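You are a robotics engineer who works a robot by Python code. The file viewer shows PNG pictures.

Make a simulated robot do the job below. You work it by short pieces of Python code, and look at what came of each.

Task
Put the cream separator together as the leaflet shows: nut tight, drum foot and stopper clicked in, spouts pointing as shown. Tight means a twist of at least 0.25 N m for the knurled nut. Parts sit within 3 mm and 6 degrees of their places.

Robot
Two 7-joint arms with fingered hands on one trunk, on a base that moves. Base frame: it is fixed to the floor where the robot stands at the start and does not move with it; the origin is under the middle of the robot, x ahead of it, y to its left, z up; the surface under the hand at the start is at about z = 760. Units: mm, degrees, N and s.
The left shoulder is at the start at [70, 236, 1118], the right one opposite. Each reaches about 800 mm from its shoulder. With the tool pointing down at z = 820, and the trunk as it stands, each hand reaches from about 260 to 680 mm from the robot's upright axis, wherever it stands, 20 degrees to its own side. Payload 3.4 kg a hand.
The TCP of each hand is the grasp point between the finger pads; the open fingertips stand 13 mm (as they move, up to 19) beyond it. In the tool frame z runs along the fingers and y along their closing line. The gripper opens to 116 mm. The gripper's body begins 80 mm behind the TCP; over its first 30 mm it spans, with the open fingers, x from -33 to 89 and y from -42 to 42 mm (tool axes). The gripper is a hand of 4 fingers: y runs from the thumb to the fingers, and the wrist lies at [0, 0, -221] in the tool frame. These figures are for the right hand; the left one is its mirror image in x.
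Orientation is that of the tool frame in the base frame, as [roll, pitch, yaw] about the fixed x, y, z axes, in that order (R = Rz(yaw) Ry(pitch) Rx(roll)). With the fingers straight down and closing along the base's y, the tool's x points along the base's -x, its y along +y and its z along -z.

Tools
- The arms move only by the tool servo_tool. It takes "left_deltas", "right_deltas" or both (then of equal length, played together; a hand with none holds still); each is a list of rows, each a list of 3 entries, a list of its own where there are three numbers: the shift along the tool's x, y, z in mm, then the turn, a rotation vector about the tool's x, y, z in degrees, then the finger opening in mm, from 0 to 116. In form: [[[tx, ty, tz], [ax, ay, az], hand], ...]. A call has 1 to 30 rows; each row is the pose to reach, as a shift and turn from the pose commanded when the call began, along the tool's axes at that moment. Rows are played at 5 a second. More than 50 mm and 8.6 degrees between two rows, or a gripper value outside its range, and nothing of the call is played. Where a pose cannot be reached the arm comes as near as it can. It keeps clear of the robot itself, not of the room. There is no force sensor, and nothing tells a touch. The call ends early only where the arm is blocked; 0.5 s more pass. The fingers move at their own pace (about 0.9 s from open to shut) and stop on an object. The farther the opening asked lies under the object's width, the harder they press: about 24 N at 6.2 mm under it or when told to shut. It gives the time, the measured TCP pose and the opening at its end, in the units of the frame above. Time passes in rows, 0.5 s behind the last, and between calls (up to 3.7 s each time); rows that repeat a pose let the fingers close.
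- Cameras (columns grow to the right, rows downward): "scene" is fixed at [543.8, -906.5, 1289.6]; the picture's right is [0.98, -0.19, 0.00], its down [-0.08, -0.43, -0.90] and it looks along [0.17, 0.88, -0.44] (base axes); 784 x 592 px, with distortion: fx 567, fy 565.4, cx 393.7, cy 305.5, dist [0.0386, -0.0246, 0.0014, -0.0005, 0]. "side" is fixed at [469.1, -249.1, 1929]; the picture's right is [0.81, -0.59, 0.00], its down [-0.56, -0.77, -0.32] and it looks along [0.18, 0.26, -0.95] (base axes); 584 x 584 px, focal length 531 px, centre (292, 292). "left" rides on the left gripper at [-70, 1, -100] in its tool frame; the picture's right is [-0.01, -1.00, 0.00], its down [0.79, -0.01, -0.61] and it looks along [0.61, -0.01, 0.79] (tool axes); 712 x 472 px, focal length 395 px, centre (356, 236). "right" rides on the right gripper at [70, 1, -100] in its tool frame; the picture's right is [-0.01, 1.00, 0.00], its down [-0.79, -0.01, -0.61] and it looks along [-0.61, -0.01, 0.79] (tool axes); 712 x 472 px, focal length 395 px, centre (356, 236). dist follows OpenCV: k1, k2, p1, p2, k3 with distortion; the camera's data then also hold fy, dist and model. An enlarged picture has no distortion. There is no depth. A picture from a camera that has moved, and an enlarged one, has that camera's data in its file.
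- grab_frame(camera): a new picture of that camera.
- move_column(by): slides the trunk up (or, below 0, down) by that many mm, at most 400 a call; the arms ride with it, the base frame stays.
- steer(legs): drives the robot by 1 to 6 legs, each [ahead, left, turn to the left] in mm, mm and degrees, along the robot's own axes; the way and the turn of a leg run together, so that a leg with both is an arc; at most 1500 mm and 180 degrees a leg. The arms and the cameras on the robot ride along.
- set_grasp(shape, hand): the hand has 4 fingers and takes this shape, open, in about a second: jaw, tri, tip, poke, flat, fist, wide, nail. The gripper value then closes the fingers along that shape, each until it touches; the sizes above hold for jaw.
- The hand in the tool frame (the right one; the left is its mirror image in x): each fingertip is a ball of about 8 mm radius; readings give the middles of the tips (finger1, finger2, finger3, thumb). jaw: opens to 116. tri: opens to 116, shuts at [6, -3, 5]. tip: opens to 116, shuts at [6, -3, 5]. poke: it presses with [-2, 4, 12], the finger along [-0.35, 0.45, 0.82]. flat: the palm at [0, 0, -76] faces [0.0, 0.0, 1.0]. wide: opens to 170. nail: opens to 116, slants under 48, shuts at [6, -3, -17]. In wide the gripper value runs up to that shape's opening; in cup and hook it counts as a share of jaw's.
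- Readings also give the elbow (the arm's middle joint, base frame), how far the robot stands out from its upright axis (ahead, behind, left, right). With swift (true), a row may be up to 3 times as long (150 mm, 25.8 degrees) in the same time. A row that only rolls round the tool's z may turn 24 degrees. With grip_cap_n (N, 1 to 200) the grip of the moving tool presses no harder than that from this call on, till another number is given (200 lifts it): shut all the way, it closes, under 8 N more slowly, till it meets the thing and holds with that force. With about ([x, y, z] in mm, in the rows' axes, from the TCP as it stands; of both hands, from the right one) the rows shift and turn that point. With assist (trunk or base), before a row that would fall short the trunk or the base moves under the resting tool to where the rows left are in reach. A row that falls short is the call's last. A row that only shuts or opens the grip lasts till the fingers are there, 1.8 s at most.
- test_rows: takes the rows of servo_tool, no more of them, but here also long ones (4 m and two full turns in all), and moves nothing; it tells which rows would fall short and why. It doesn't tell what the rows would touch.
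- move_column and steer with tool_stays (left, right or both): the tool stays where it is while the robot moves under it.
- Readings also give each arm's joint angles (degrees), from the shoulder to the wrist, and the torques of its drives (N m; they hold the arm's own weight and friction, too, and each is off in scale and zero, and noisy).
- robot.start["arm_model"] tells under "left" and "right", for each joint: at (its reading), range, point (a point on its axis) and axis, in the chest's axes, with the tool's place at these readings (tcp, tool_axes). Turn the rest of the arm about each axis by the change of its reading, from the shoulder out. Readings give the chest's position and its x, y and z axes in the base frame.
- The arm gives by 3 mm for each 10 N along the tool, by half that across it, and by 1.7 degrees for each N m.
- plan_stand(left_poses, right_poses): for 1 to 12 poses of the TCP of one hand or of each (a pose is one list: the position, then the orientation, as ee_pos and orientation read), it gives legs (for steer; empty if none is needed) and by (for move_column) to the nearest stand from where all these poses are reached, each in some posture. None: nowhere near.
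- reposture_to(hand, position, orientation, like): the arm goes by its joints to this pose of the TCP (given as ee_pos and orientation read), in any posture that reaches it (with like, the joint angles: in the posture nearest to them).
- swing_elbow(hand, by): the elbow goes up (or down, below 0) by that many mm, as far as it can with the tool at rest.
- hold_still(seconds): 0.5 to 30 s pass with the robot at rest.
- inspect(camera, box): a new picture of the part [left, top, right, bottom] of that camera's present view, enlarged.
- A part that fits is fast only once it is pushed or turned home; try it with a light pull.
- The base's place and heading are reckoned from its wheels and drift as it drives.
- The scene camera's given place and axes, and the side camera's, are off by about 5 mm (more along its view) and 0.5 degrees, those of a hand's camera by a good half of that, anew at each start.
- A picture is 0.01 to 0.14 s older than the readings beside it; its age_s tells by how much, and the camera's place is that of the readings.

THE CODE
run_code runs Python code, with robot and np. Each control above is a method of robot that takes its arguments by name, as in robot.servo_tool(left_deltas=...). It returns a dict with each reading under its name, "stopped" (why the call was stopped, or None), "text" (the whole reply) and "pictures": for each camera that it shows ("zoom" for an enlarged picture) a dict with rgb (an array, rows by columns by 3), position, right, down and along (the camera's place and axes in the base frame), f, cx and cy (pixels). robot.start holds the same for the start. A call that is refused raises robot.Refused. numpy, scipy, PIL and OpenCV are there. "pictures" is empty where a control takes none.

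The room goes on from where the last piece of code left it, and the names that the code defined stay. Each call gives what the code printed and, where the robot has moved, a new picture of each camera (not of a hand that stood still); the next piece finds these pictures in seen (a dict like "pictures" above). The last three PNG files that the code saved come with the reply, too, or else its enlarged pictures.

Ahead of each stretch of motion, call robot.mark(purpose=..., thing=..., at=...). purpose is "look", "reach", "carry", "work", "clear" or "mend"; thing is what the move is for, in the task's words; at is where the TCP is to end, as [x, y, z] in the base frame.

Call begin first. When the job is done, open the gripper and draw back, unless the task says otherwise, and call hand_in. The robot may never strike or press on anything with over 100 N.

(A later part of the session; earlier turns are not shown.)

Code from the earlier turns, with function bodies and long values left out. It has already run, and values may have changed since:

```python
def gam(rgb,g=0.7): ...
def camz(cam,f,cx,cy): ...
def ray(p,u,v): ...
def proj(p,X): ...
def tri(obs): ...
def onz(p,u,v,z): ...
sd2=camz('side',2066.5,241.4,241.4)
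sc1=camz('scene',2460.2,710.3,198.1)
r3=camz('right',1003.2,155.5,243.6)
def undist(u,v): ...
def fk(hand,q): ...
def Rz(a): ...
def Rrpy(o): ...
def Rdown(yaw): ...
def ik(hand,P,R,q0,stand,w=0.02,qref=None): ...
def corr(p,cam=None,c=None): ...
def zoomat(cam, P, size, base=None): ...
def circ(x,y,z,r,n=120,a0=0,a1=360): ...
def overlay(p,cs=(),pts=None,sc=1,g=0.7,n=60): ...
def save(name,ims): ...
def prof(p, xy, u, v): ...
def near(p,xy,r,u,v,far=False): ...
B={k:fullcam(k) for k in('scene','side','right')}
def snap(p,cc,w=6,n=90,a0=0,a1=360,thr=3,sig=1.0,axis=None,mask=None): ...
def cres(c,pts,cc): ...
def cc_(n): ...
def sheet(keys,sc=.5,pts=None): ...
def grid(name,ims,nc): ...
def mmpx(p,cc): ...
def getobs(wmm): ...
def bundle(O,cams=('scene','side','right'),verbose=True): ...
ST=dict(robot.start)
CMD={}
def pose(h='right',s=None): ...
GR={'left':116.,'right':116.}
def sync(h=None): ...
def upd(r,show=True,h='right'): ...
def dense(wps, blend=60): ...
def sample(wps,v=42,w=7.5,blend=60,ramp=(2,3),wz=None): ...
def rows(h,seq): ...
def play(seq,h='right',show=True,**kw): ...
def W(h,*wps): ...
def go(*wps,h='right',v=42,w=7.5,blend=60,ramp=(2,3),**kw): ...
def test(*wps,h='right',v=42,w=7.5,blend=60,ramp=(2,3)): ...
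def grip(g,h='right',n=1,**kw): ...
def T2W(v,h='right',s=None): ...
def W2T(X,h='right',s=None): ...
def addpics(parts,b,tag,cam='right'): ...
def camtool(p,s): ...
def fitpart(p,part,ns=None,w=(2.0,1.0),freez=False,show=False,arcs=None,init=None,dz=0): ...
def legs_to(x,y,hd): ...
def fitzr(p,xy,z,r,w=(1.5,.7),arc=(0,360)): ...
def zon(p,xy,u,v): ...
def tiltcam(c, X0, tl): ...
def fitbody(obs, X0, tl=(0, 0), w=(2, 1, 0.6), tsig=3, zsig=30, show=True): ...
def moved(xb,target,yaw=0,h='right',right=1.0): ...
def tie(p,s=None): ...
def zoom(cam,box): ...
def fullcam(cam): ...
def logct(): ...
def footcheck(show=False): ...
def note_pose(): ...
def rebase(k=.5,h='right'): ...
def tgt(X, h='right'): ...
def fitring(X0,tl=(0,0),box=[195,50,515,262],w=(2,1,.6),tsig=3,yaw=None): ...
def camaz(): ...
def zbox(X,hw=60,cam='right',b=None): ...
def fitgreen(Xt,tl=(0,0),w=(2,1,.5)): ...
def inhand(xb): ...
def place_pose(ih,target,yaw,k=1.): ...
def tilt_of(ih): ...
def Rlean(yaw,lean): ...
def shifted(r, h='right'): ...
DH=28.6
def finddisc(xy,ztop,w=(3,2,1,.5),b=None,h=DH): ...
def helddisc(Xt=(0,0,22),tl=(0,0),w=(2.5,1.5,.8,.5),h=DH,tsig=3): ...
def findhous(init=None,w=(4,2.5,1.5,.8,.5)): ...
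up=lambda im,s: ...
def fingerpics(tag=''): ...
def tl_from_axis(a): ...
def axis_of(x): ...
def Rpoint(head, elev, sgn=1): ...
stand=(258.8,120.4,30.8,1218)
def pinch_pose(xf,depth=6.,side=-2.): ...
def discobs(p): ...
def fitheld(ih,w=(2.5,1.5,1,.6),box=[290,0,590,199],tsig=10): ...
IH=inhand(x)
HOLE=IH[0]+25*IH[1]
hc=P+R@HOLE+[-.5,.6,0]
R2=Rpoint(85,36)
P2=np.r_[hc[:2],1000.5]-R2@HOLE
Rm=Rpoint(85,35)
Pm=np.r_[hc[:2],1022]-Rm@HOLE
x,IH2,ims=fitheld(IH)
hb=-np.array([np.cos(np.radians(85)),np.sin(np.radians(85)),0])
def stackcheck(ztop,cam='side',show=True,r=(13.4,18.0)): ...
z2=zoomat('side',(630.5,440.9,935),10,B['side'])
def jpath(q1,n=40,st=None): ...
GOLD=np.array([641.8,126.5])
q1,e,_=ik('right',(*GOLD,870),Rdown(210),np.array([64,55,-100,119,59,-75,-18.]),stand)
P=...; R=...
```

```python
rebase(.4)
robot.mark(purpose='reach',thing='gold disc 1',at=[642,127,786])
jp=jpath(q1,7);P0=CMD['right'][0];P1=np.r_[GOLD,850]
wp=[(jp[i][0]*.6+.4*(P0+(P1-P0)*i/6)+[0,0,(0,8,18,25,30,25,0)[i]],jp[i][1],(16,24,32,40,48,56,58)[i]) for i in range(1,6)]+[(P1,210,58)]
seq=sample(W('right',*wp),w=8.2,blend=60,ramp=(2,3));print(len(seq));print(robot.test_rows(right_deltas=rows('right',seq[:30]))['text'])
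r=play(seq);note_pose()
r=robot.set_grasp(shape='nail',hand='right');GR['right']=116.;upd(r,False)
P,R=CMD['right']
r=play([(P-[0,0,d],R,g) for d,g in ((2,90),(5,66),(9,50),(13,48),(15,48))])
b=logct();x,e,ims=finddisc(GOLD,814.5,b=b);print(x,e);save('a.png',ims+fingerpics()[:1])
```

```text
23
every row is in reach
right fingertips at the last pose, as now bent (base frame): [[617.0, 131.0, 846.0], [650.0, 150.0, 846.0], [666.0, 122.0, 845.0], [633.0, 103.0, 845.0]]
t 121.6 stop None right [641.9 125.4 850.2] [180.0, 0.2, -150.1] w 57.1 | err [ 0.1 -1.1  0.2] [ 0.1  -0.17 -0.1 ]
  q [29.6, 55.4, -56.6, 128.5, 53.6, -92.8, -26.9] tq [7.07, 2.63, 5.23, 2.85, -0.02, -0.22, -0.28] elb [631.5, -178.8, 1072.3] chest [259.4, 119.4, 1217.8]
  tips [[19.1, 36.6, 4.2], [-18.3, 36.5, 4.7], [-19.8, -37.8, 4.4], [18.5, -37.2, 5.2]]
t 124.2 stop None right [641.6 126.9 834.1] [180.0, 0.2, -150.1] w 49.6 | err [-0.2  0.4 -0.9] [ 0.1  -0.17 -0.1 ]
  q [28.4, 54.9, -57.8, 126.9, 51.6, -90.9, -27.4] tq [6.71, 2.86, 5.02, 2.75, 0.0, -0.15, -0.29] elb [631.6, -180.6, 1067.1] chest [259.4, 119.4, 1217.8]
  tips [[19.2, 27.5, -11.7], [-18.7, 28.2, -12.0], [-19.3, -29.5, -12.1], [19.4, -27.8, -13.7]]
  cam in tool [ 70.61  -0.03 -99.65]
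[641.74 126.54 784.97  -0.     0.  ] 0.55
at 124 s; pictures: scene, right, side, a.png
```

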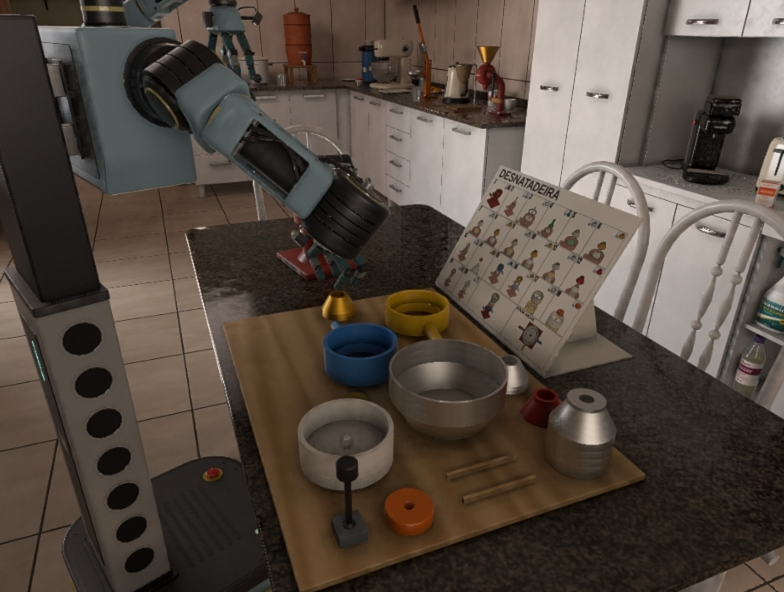

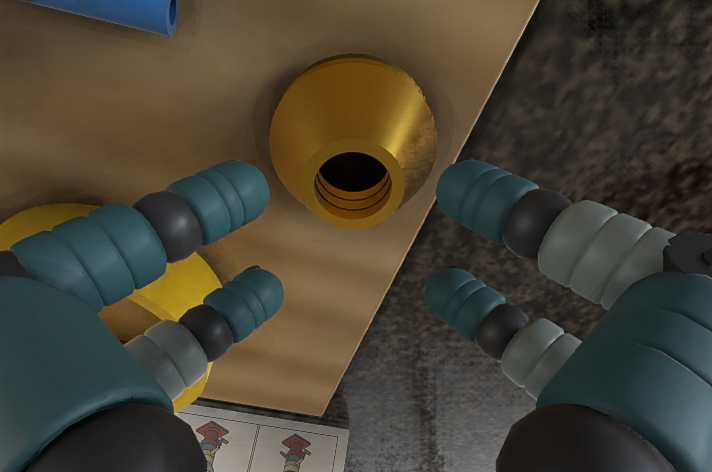

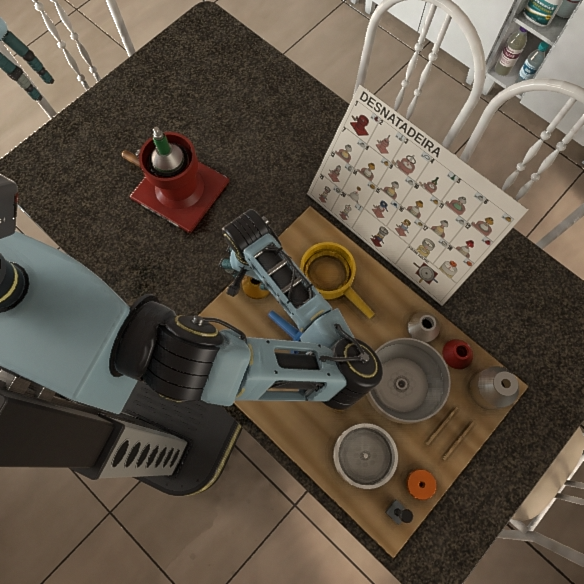

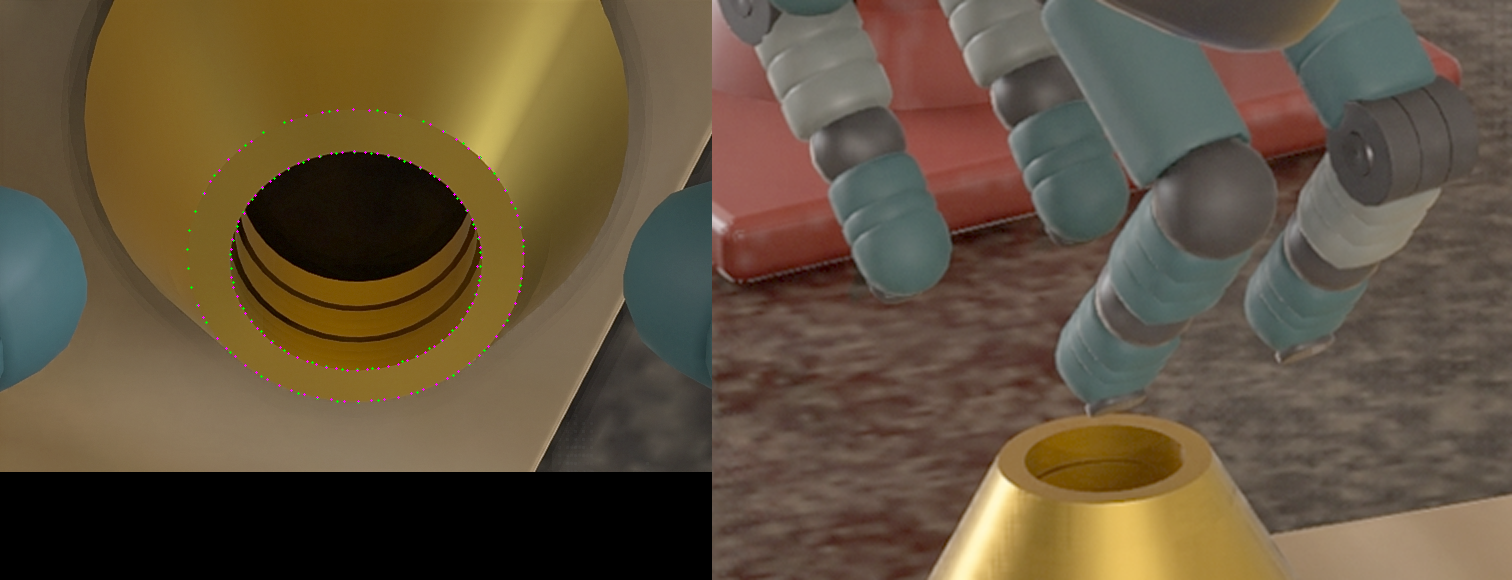

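```python
def onx(p,u,v,xt):
    o,d=ray(corr(p),u,v);P,R=pose();o=R.T@(o-P);d=R.T@d;return o+d*(xt-o[0])/d[0]
pz=zoom('right',[110,140,320,279]);pz2=zoom('right',[165,255,295,341])
z=zoomat('scene',T2W([0,0,-5]),10,B['scene'])
for nm,(u,v) in dict(joint=(167,219),tip=(237,192),jointR=(536,218),tipR=(469,191)).items(): print(nm,onx(b,u,v,19))
for nm,(u,v) in dict(joint=(206,331),tip=(259,295),jointR=(503,331),tipR=(449,294)).items(): print(nm,onx(b,u,v,-19))
save('a.png',[gam(pz['rgb'],.5),gam(pz2['rgb'],.5)])
u,v=proj(corr(z),T2W([0,0,-5]));u=int(u);v=int(v);save('b.png',up(gam(z['rgb'],.5)[v-70:v+70,u-140:u+140],5))
```

```text
joint [ 19.   -42.12 -24.96]
tip [ 19.   -29.01 -13.32]
jointR [ 19.    41.24 -25.46]
tipR [ 19.    28.9  -13.55]
joint [-19.   -42.01 -25.9 ]
tip [-19.   -29.69 -11.94]
jointR [-19.    41.85 -26.45]
tipR [-19.    29.39 -11.97]
at 124 s; pictures: a.png, b.png
```

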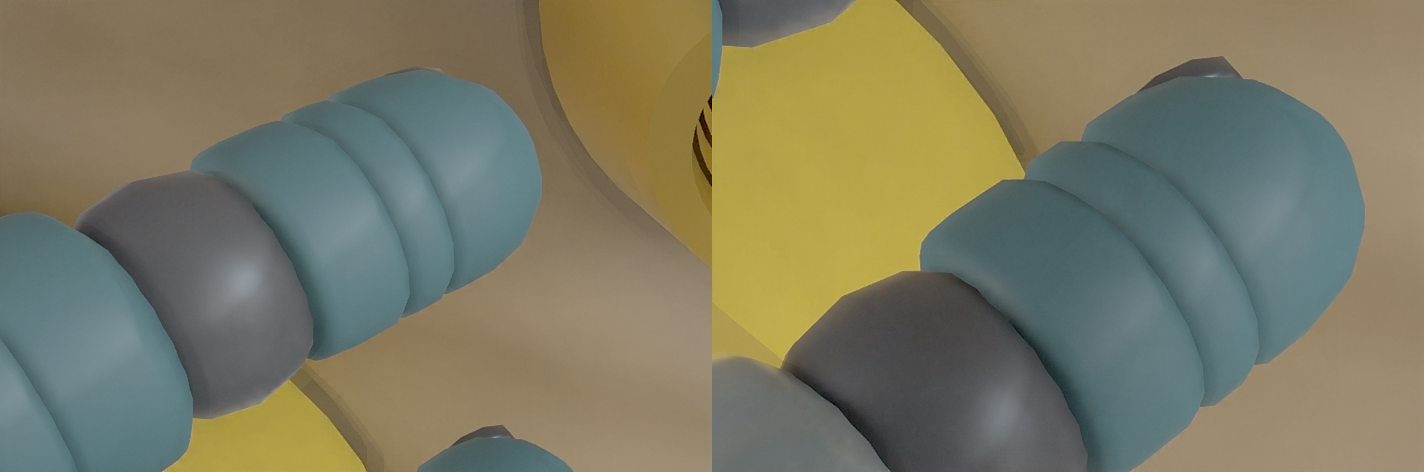

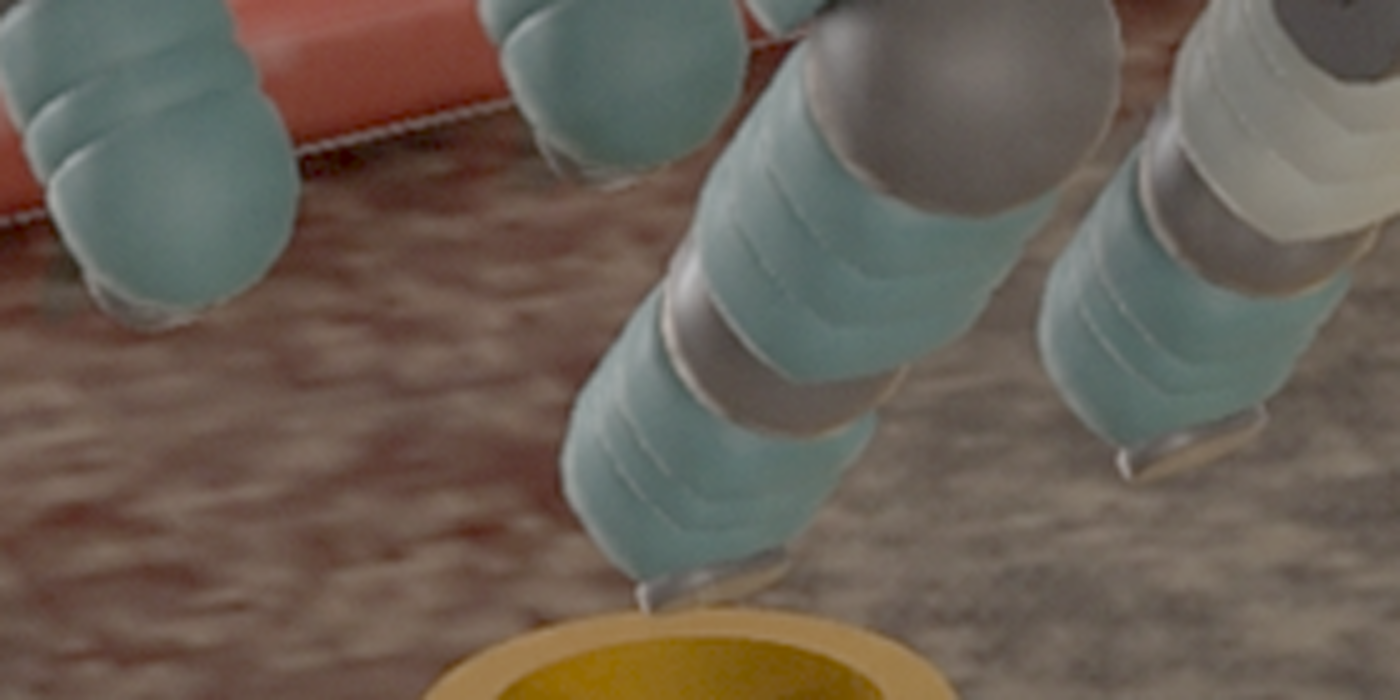

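```python
for xt in (-15,-14): print(onx(pz2,513,57,xt),onx(pz2,530,78,xt))
zs_=corr(z);zs_['position']=zs_['position']+[641.74-639.0,126.54-120.8,813.57-814.3]
for (uu,vv),xt in (((645,607),23.5),((1125,474),-14.5)):
    o,d=ray(zs_,u-140+uu/5,v-70+vv/5);P,R=pose();o=R.T@(o-P);d=R.T@d;print(o+d*(xt-o[0])/d[0])
X,dd=tri([(zs_,u-140+1125/5,v-70+474/5),(corr(pz2),513,57)]);print(W2T(X),dd)
```

```text
[-15.   -30.99  -2.57] [-15.   -29.63  -4.42]
[-14.   -30.61  -3.7 ] [-14.   -29.27  -5.53]
[ 23.5  -29.48  -5.81]
[-14.5  -30.09  -4.2 ]
[-13.9  -30.54  -4.27] [0.31 0.31]
at 124 s; pictures: none, as the robot has not moved
```

```python
P=tgt([641.74,126.54,784.97-4.4]);GOLD=P[:2].copy();GOLDZ=P[2]+4.4;print(P)
r=go((P+[0,0,25],210,58),(P,210,57),v=18,blend=15,ramp=(1,3),show=False)
r=grip(0,n=4,grip_cap_n=200)
xd,ims=helddisc((0,0,-4.4))
z=zoomat('scene',(639,121,800),10,B['scene']);save('a.png',ims+[up(gam(z['rgb'],.55)[170:420,230:560],2)])
```

```text
[641.94 126.14 781.47]
t 126.8 stop None right [641.4 126.2 781.9] [180.0, 0.2, -150.1] w 50.5 | err [-0.54  0.06  0.43] [ 0.1  -0.17 -0.1 ]
  q [25.1, 52.5, -61.4, 119.6, 45.8, -84.1, -29.7] tq [5.59, 3.44, 4.6, 2.83, -0.02, -0.05, -0.29] elb [618.0, -176.0, 1053.7] chest [259.0, 119.3, 1217.9]
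  tips [[18.9, 30.3, -13.0], [-19.5, 30.3, -11.1], [-18.6, -29.7, -12.1], [18.6, -28.9, -11.7]]
disc [641.23 126.31 784.5   -0.03   0.07] 0.53 in tool [ 0.08  0.18 -2.6 ]
at 127 s; pictures: scene, right, side, a.png
```

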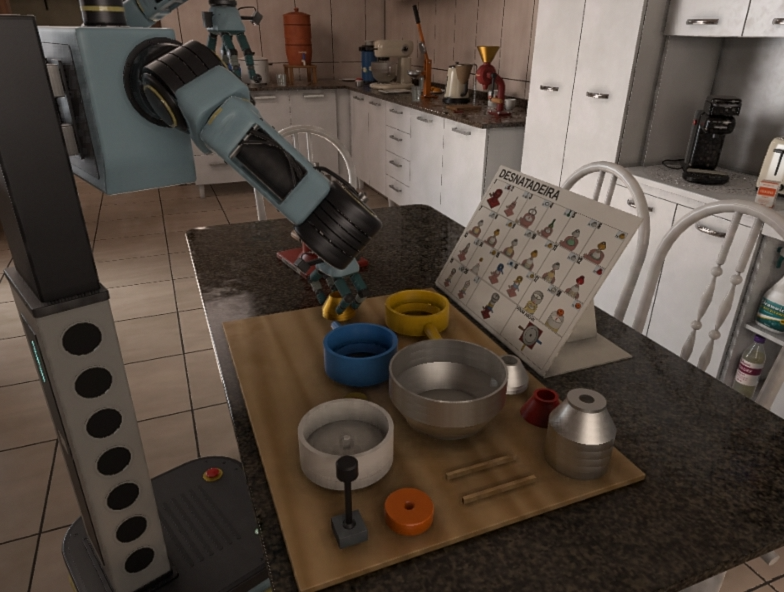

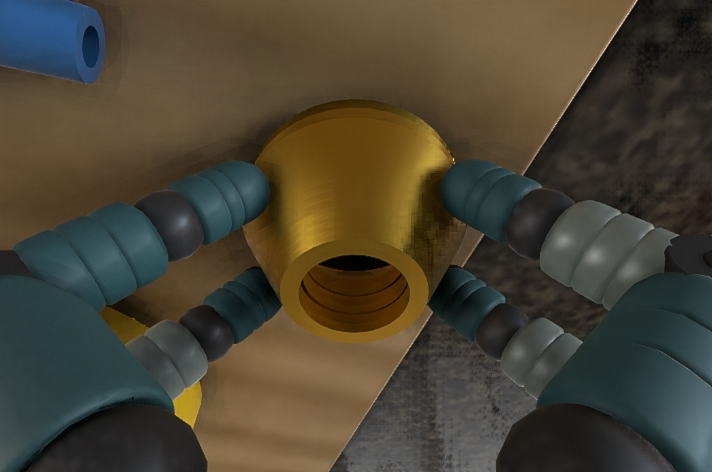

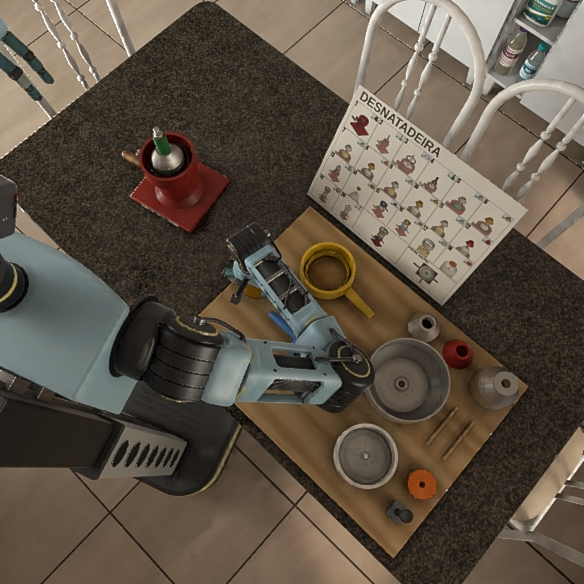

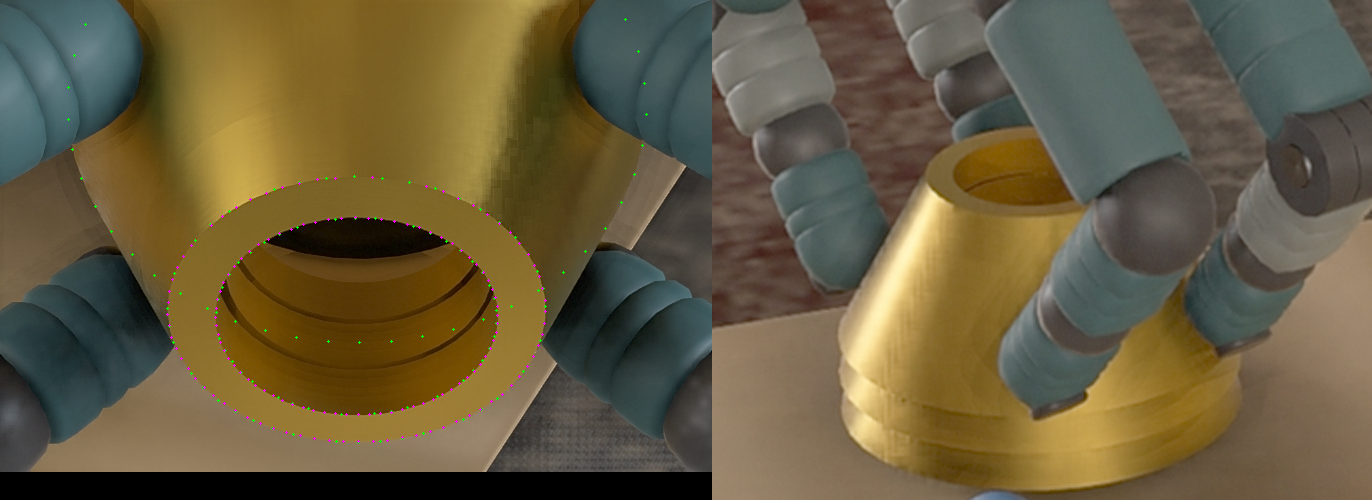

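```python
P,R=CMD['right']
r=play([(P-[0,0,d],R,0) for d in (2,4,4)])
xd,ims=helddisc((0,0,-5))
z=zoomat('scene',(639,121,800),10,B['scene']);save('a.png',ims+[up(gam(z['rgb'],.55)[170:420,230:560],3)])
```

```text
t 127.5 stop None right [641.  125.9 781.4] [-180.0, 0.4, -150.2] w 50.6 | err [-0.94 -0.24  3.93] [ 0.2  -0.35 -0.2 ]
  q [25.1, 52.4, -61.4, 119.4, 45.7, -83.9, -29.8] tq [3.79, 2.99, 2.91, 0.72, -0.14, 0.06, -0.38] elb [618.0, -176.0, 1053.7] chest [258.0, 119.7, 1216.4]
  tips [[18.9, 30.3, -13.0], [-19.5, 30.3, -11.1], [-18.6, -29.7, -12.1], [18.6, -28.9, -11.7]]
disc [640.77 125.98 784.54   0.03   0.01] 0.54 in tool [ 0.14  0.19 -3.14]
at 128 s; pictures: scene, side, a.png
```

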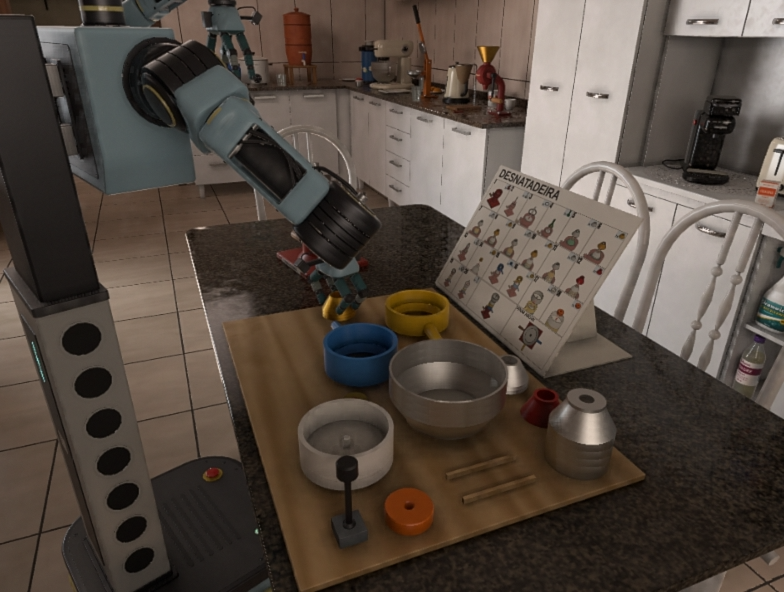

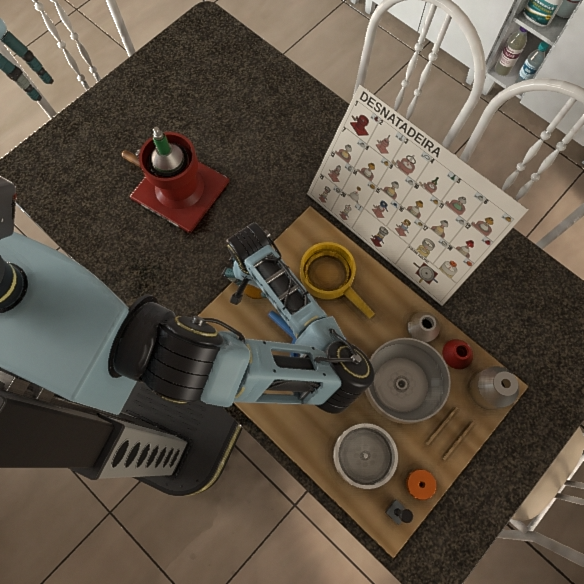

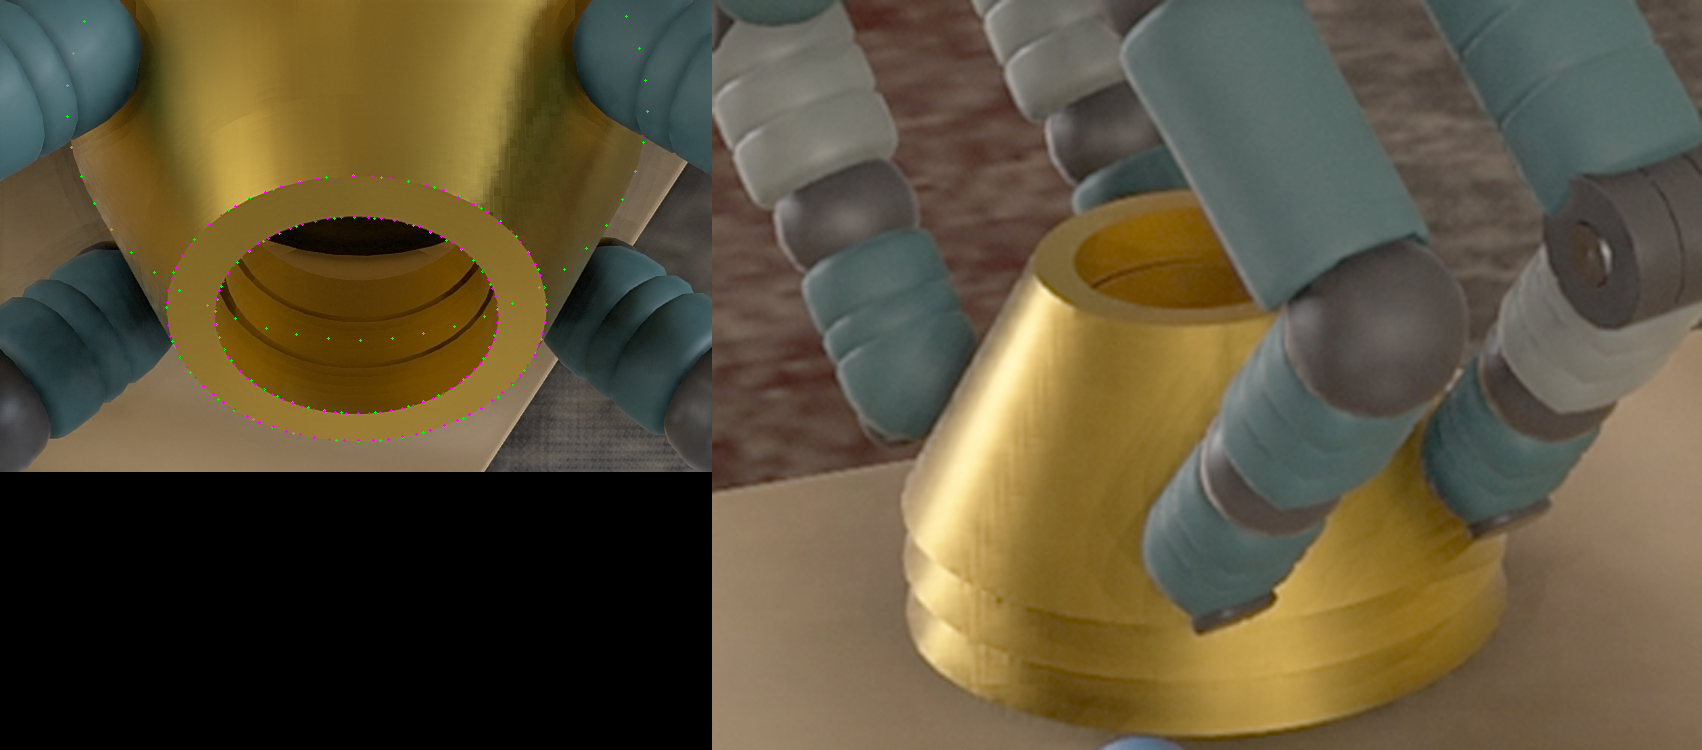

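```python
P,R=CMD['right'];P=np.r_[GOLD,GOLDZ-6.8]
r=play([(P,R,54),(P,R,54)])
xd,ims=helddisc((0,0,-6))
r=grip(0,n=4)
xd,ims=helddisc((0,0,-5))
z=zoomat('scene',(639,121,800),10,B['scene']);save('a.png',ims+[up(gam(z['rgb'],.55)[170:420,230:560],3)])
```

```text
t 128.6 stop None right [642.1 126.  780.6] [179.9, 0.3, -150.1] w 54.0 | err [ 0.16 -0.14  1.53] [ 0.24 -0.21 -0.1 ]
  q [25.0, 52.4, -61.5, 119.2, 45.6, -83.8, -29.8] tq [5.33, 2.74, 4.56, 2.85, -0.03, -0.23, -0.25] elb [618.0, -176.0, 1053.7] chest [257.9, 120.1, 1218.5]
  tips [[18.6, 32.7, -10.4], [-18.6, 32.2, -10.7], [-19.5, -33.0, -9.8], [18.7, -33.2, -9.2]]
disc [641.52 125.99 785.74   0.09   0.  ] 0.55 in tool [ 0.48  0.29 -5.14]
t 129.5 stop None right [641.9 126.1 780.3] [179.9, 0.2, -150.1] w 52.6 | err [-0.04 -0.04  1.23] [ 0.19 -0.12 -0.1 ]
  q [24.9, 52.3, -61.5, 119.2, 45.6, -83.7, -29.8] tq [5.66, 3.21, 4.25, 2.94, 0.11, -0.24, -0.25] elb [618.0, -176.0, 1053.7] chest [258.0, 120.2, 1218.6]
  tips [[19.4, 32.4, -9.8], [-18.5, 31.8, -10.4], [-18.6, -31.6, -9.9], [19.1, -32.1, -10.9]]
disc [641.48 126.01 785.76   0.01   0.09] 0.57 in tool [ 0.39  0.14 -5.46]
at 130 s; pictures: scene, side, a.png
```

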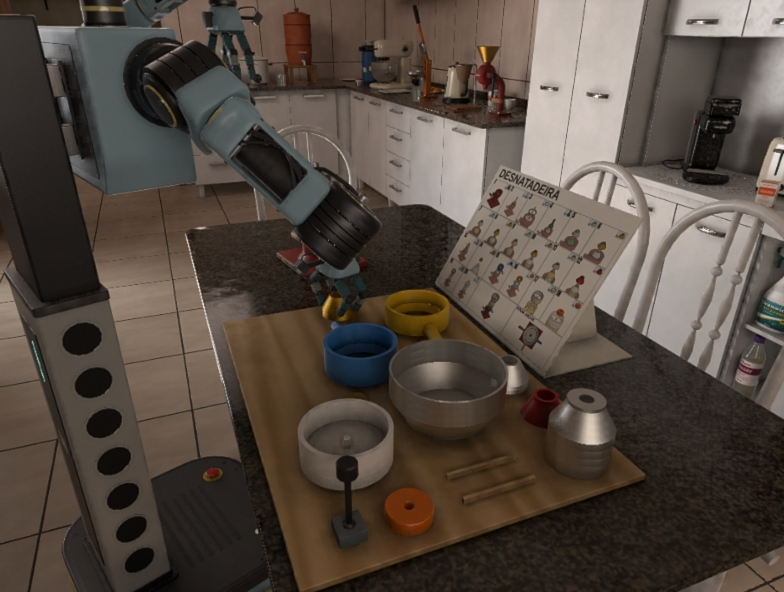

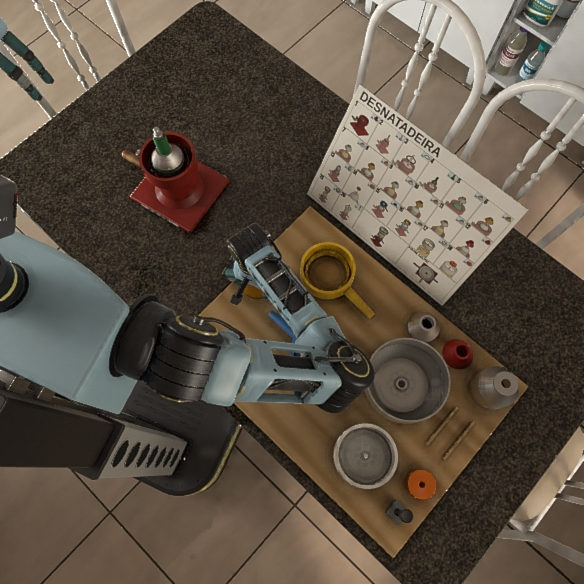

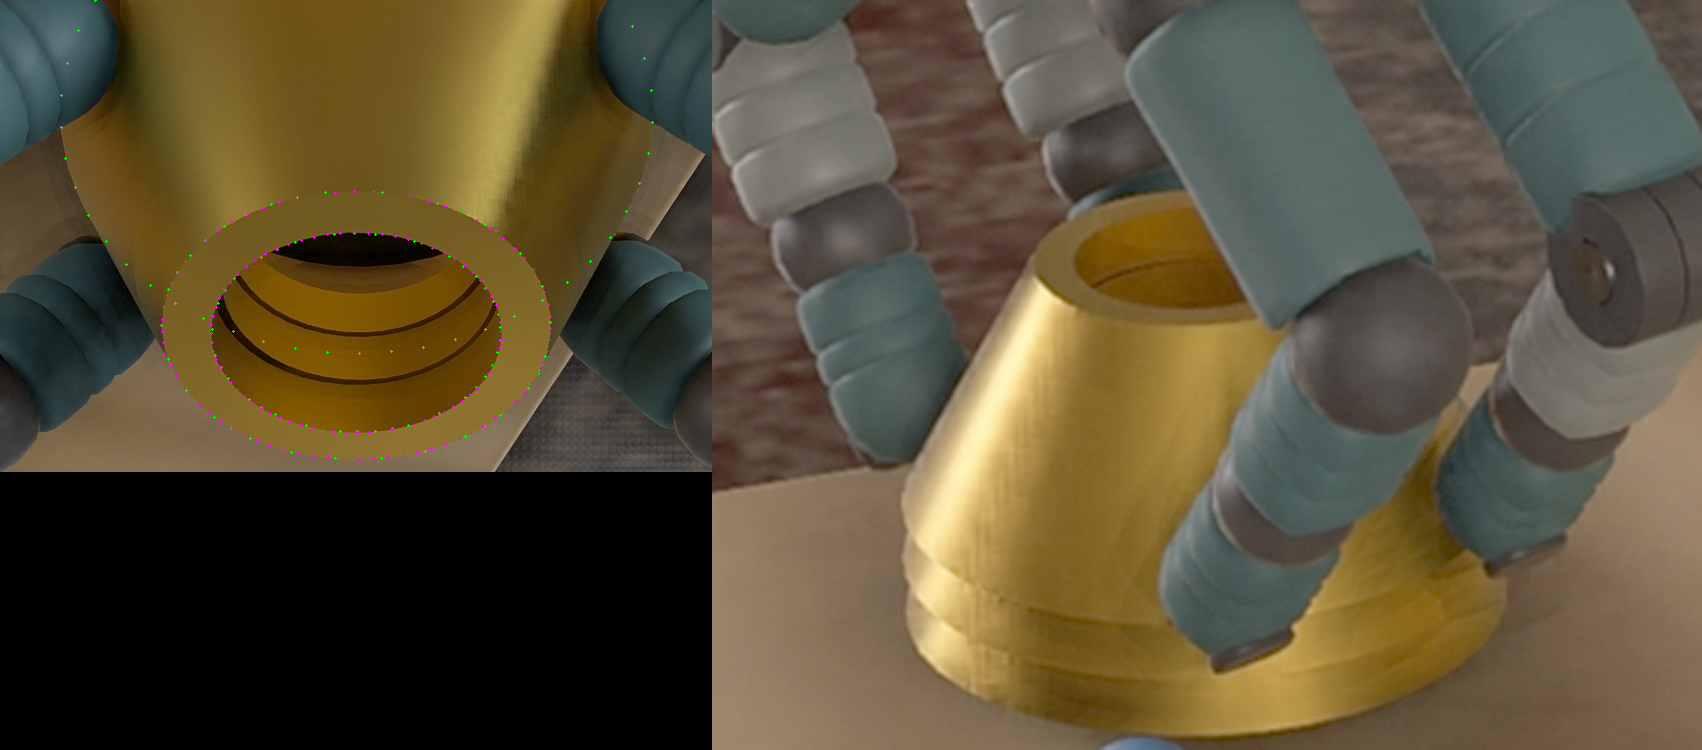

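```python
P,R=CMD['right']
robot.mark(purpose='carry',thing='gold disc 1',at=[628,447,936])
r=play([(P+[0,0,d],R,0) for d in (2,5,9,14)])
for z0 in (-4.5,6):
    xd,ims=helddisc((0,0,z0),w=(4,2.5,1.5,.8,.5))
z=zoomat('scene',(639,121,800),10,B['scene']);save('a.png',ims+[up(gam(z['rgb'],.55)[150:420,230:560],3)])
```

```text
t 131.0 stop None right [641.  126.5 792.9] [179.9, 0.2, -150.1] w 43.5 | err [-0.94  0.36 -0.17] [ 0.19 -0.12 -0.1 ]
  q [25.6, 53.1, -60.7, 121.3, 46.8, -85.5, -29.2] tq [7.01, 3.05, 4.95, 3.22, 0.09, -0.2, -0.25] elb [623.6, -176.3, 1056.7] chest [258.3, 120.0, 1218.5]
  tips [[19.9, 23.5, -15.0], [-19.3, 25.2, -14.4], [-18.7, -24.2, -15.3], [19.9, -25.7, -14.6]]
disc [655.41 134.49 791.48  10.27 -20.55] 1.22 in tool [-16.47  -0.26   1.47]
disc [640.66 126.52 785.38   0.02   0.17] 0.43 in tool [0.31 0.17 7.52]
at 132 s; pictures: scene, right, side, a.png
```

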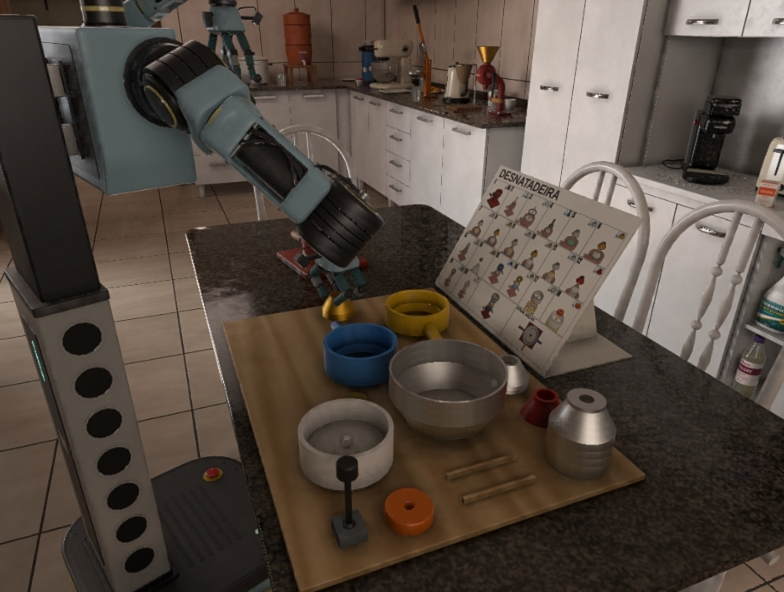

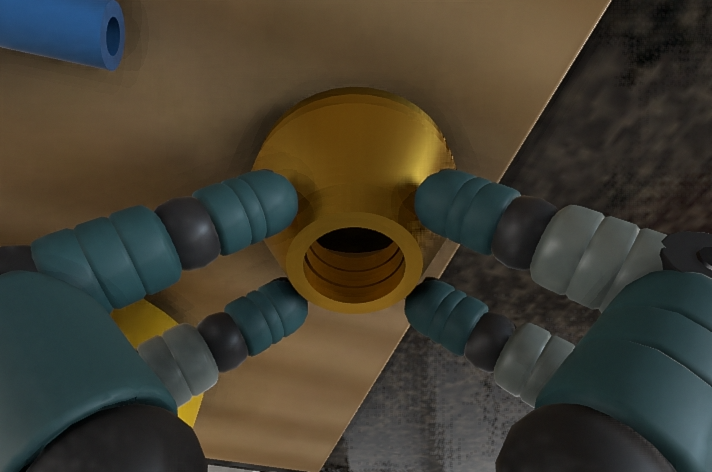

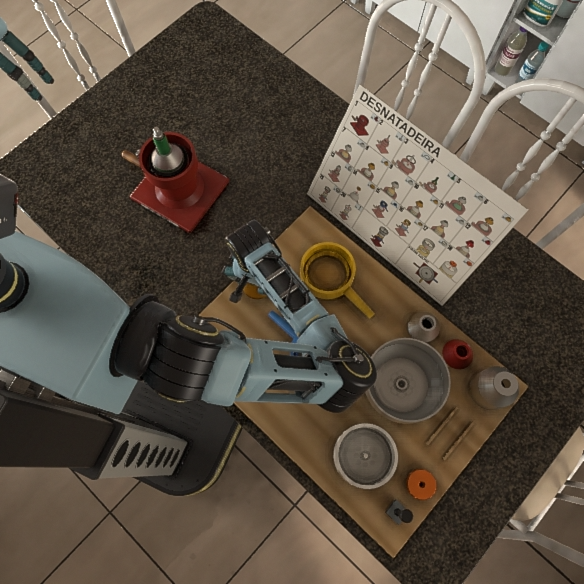

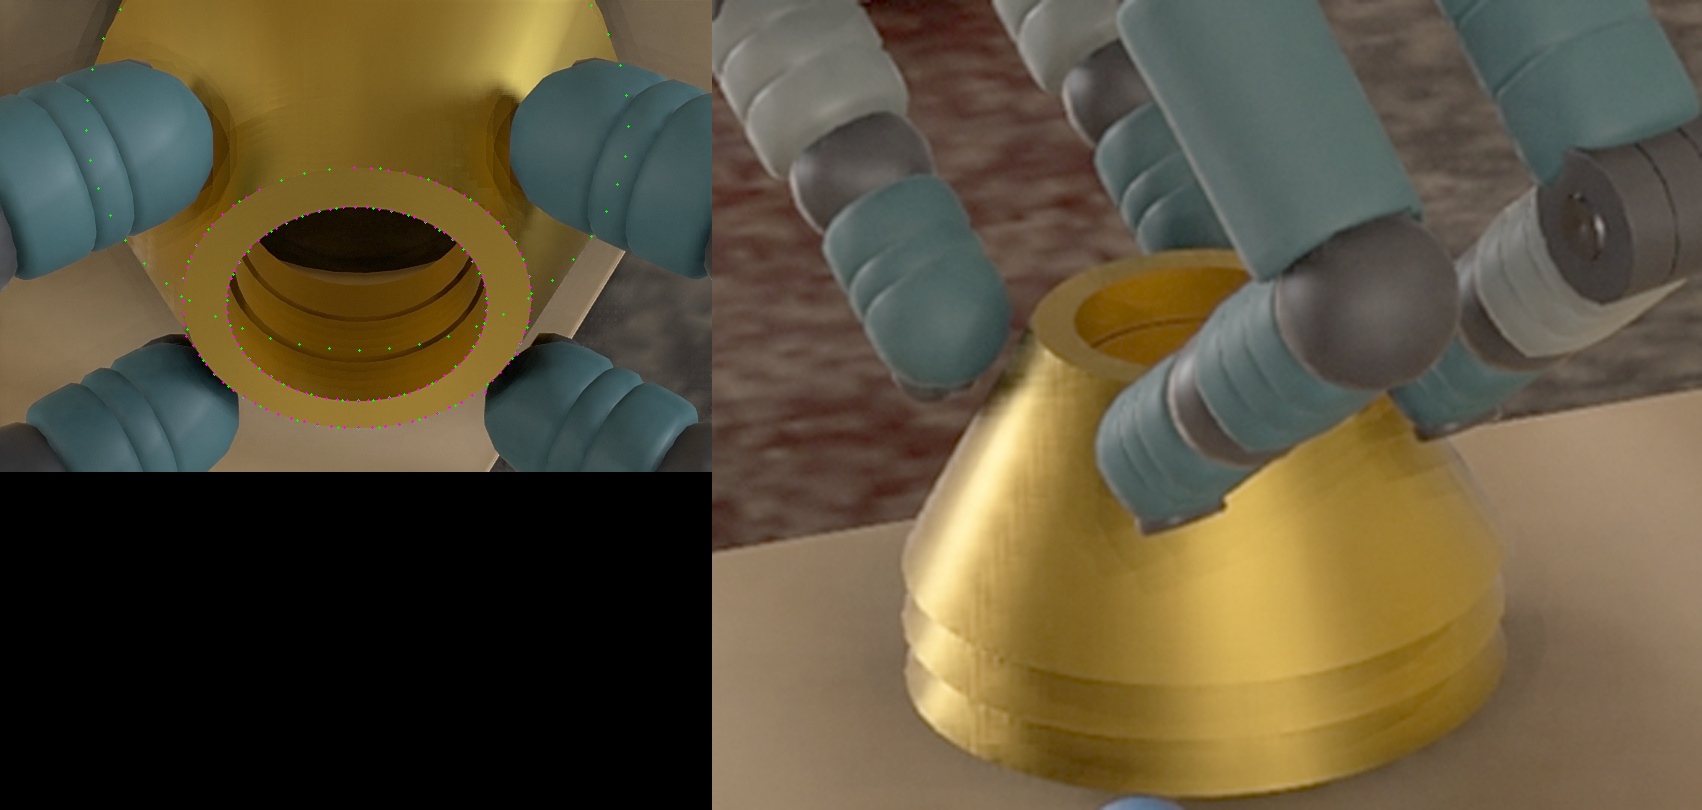

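```python
P,R=CMD['right']
robot.mark(purpose='mend',thing='gold disc 1',at=[650,150,816])
r=play([(P+[0,0,d],R,g) for d,g in ((6,56),(20,60),(36,60),(47,60))],show=False)
r=robot.set_grasp(shape='jaw',hand='right');GR['right']=116.;upd(r,False)
BETA=11.
def collar_pose(top,yaw=210,beta=BETA,depth=4.0):
    # top: centre of the disc's top face. The near pair straddles the collar on the tool's +y side.
    R0=Rdown(yaw);e=R0[:,1];b=np.radians(beta);z=np.array([0,0,1.])
    R=np.c_[R0[:,0],e*np.cos(b)+z*np.sin(b),e*np.sin(b)-z*np.cos(b)]
    D=(27.13-5.4+0.549*depth)/(np.cos(b)+0.549*np.sin(b));mid=np.array(top,float)+5.4*e-depth*z+D/2*R[:,1]
    return mid-19*R[:,0]-4.6*R[:,2],R,D-16
top=np.r_[GOLD,GOLDZ+DH];Pg,Rg,gap=collar_pose(top);print(Pg,gap,np.linalg.det(Rg))
r=go((Pg-30*Rg[:,2]+[0,0,2],Rg,12),v=25,w=4,ramp=(1,3));r=grip(12)
b=logct();x,e,ims=finddisc(GOLD,814,b=b);print(x,e)
print(onx(b,300,180,19),onx(b,325,163,19))
save('a.png',ims+[gam(zoom('right',[230,110,480,276])['rgb'])])
```

```text
[650.73 148.92 817.09] 6.023574519809003 1.0000000000000002
t 135.5 stop None right [653.6 143.3 848.2] [169.4, 0.1, -150.1] w 19.9 | err [ 0.01 -0.66 -0.34] [-0.3  -0.29 -0.1 ]
  q [26.9, 58.5, -51.7, 124.7, 61.6, -81.4, -34.2] tq [6.63, 3.77, 6.05, 2.83, 0.13, 0.02, -0.3] elb [629.3, -194.6, 1080.0] chest [258.4, 120.0, 1218.5]
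  tips [[19.1, 19.9, 5.8], [-19.6, 21.3, 5.4], [-18.6, -19.4, 4.8], [18.5, -17.5, 5.3]]
t 136.5 stop None right [653.6 143.3 848.3] [169.5, 0.1, -150.1] w 11.6 | err [ 0.01 -0.66 -0.24] [-0.38 -0.34 -0.1 ]
  q [26.9, 58.5, -51.7, 124.7, 61.6, -81.4, -34.2] tq [6.72, 3.57, 5.69, 2.83, 0.16, -0.02, -0.28] elb [629.3, -194.6, 1080.0] chest [258.4, 120.0, 1218.5]
  tips [[19.3, 13.1, 5.1], [-19.1, 14.7, 3.5], [-19.8, -13.2, 5.0], [19.2, -13.2, 5.2]]
  cam in tool [ 68.91   0.16 -97.52]
[641.48 126.17 785.77   0.    -0.  ] 0.55
[ 19.   -13.9   -7.45] [19.   -7.94  2.12]
at 136 s; pictures: scene, right, side, a.png
```

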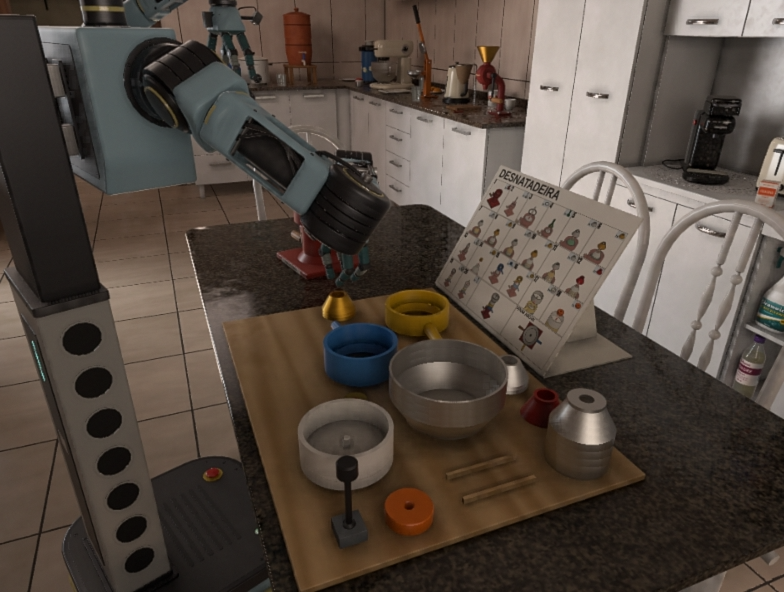

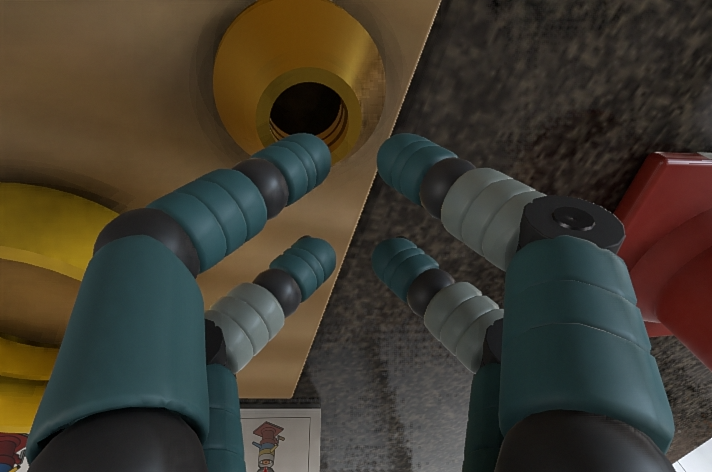

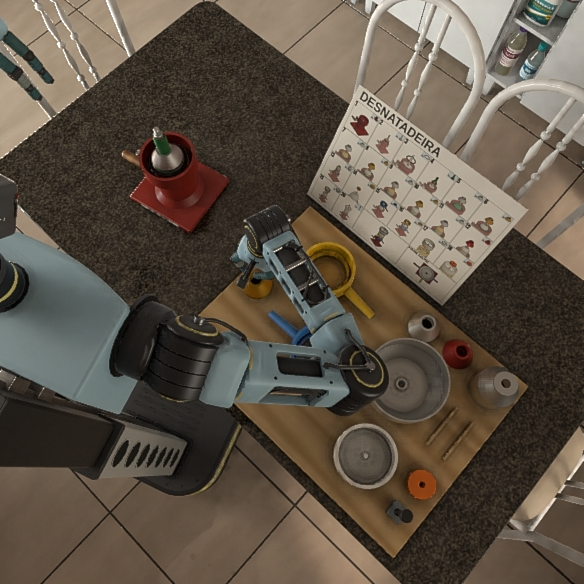

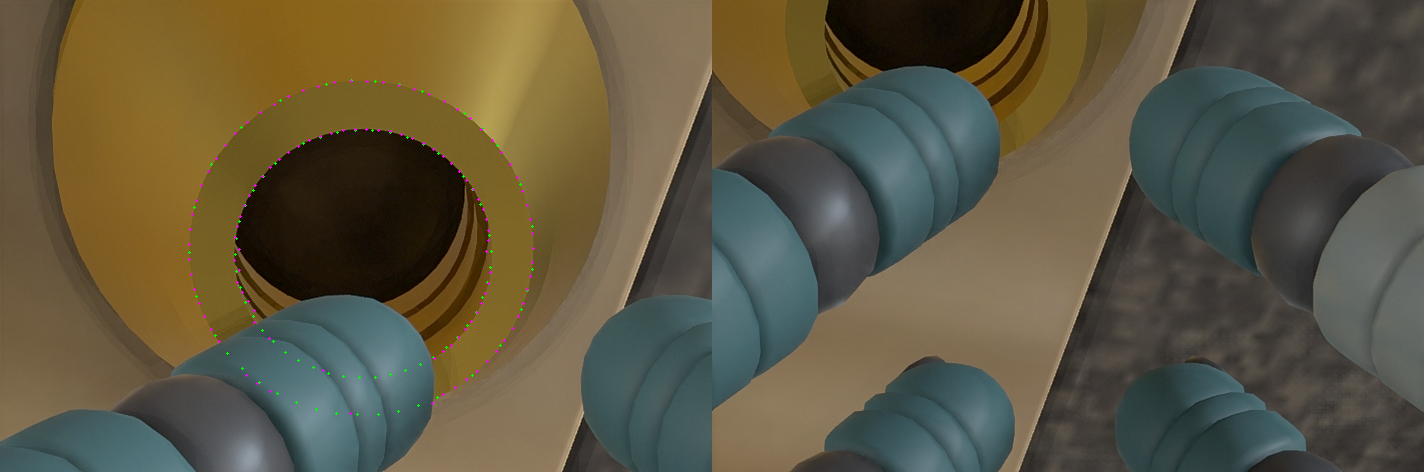

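```python
Pg,Rg,gap=collar_pose(x[:3]+[0,0,DH]);Pg=tgt(Pg);print(Pg)
r=go((Pg-12*Rg[:,2],Rg,12),(Pg,Rg,12),v=12,blend=5,ramp=(1,3),show=False)
r=grip(0,n=5)
def heldcollar(ih,w=(2.5,1.5,.8,.5),tsig=3):
    A=camaz();p=zoom('right',[160,20,460,219])
    o=[(p,DH,18.0,(A+100,A+260)),(p,DH,13.4,(A+100,A+260)),(p,0,33.7,(A+75,A+285))]
    x,e,ims=fitbody(o,T2W(ih[0]),tl_from_axis(pose()[1]@ih[1]),w=w,tsig=tsig);ih=inhand(x)
    print('disc',x,e,'top in tool',ih[0]+DH*ih[1],'axis',ih[1]*100);return x,ih,ims
b_=np.radians(BETA);ax0=np.array([0,np.sin(b_),-np.cos(b_)]);IH0=(Rg.T@(tgt(x[:3])-Pg),ax0);print(IH0)
xd,IH,ims=heldcollar(IH0)
P,R=CMD['right']
r=play([(P+[0,0,d],R,0) for d in (2,6,12)])
xd,IH,ims2=heldcollar(IH)
z=zoomat('scene',(639,121,810),10,B['scene']);save('a.png',ims+ims2);save('b.png',[up(gam(z['rgb'],.55)[150:420,230:560],3)])
```

```text
[650.26 149.6  817.22]
t 139.5 stop None right [648.6 148.8 815.5] [168.9, 0.3, -150.2] w 0.0 | err [-1.66 -0.8  -1.72] [ 0.24 -0.21 -0.2 ]
  q [24.8, 56.1, -54.1, 121.0, 57.6, -77.8, -35.3] tq [6.67, 4.18, 5.32, 2.91, 0.07, -0.12, -0.29] elb [621.6, -189.4, 1067.8] chest [258.4, 120.0, 1218.6]
  tips [[19.0, 8.4, 5.5], [-19.3, 4.7, 3.7], [-18.9, -4.0, 4.4], [19.0, -4.4, 3.8]]
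(array([ 17.48, -21.42,  26.12]), array([ 0.  ,  0.19, -0.98]))
disc [640.03 124.98 784.61  -5.54   5.18] 1.16 top in tool [ 15.68 -15.49  -0.53] axis [-13.13  22.89 -96.46]
t 140.8 stop None right [650.3 149.5 828.5] [168.9, 0.3, -150.2] w 0.0 | err [ 0.04 -0.1  -0.72] [ 0.24 -0.21 -0.2 ]
  q [25.6, 56.7, -53.4, 122.6, 58.8, -79.2, -34.6] tq [6.45, 3.65, 5.96, 3.42, 0.11, -0.01, -0.25] elb [624.3, -189.8, 1070.7] chest [259.6, 120.2, 1216.0]
  tips [[19.0, 8.4, 5.5], [-19.3, 4.7, 3.7], [-18.9, -4.0, 4.4], [19.0, -4.4, 3.8]]
disc [641.84 125.3  797.96  -6.56   5.02] 1.08 top in tool [ 15.59 -15.34  -0.81] axis [-13.77  24.5  -95.97]
at 141 s; pictures: scene, right, side, a.png, b.png
```

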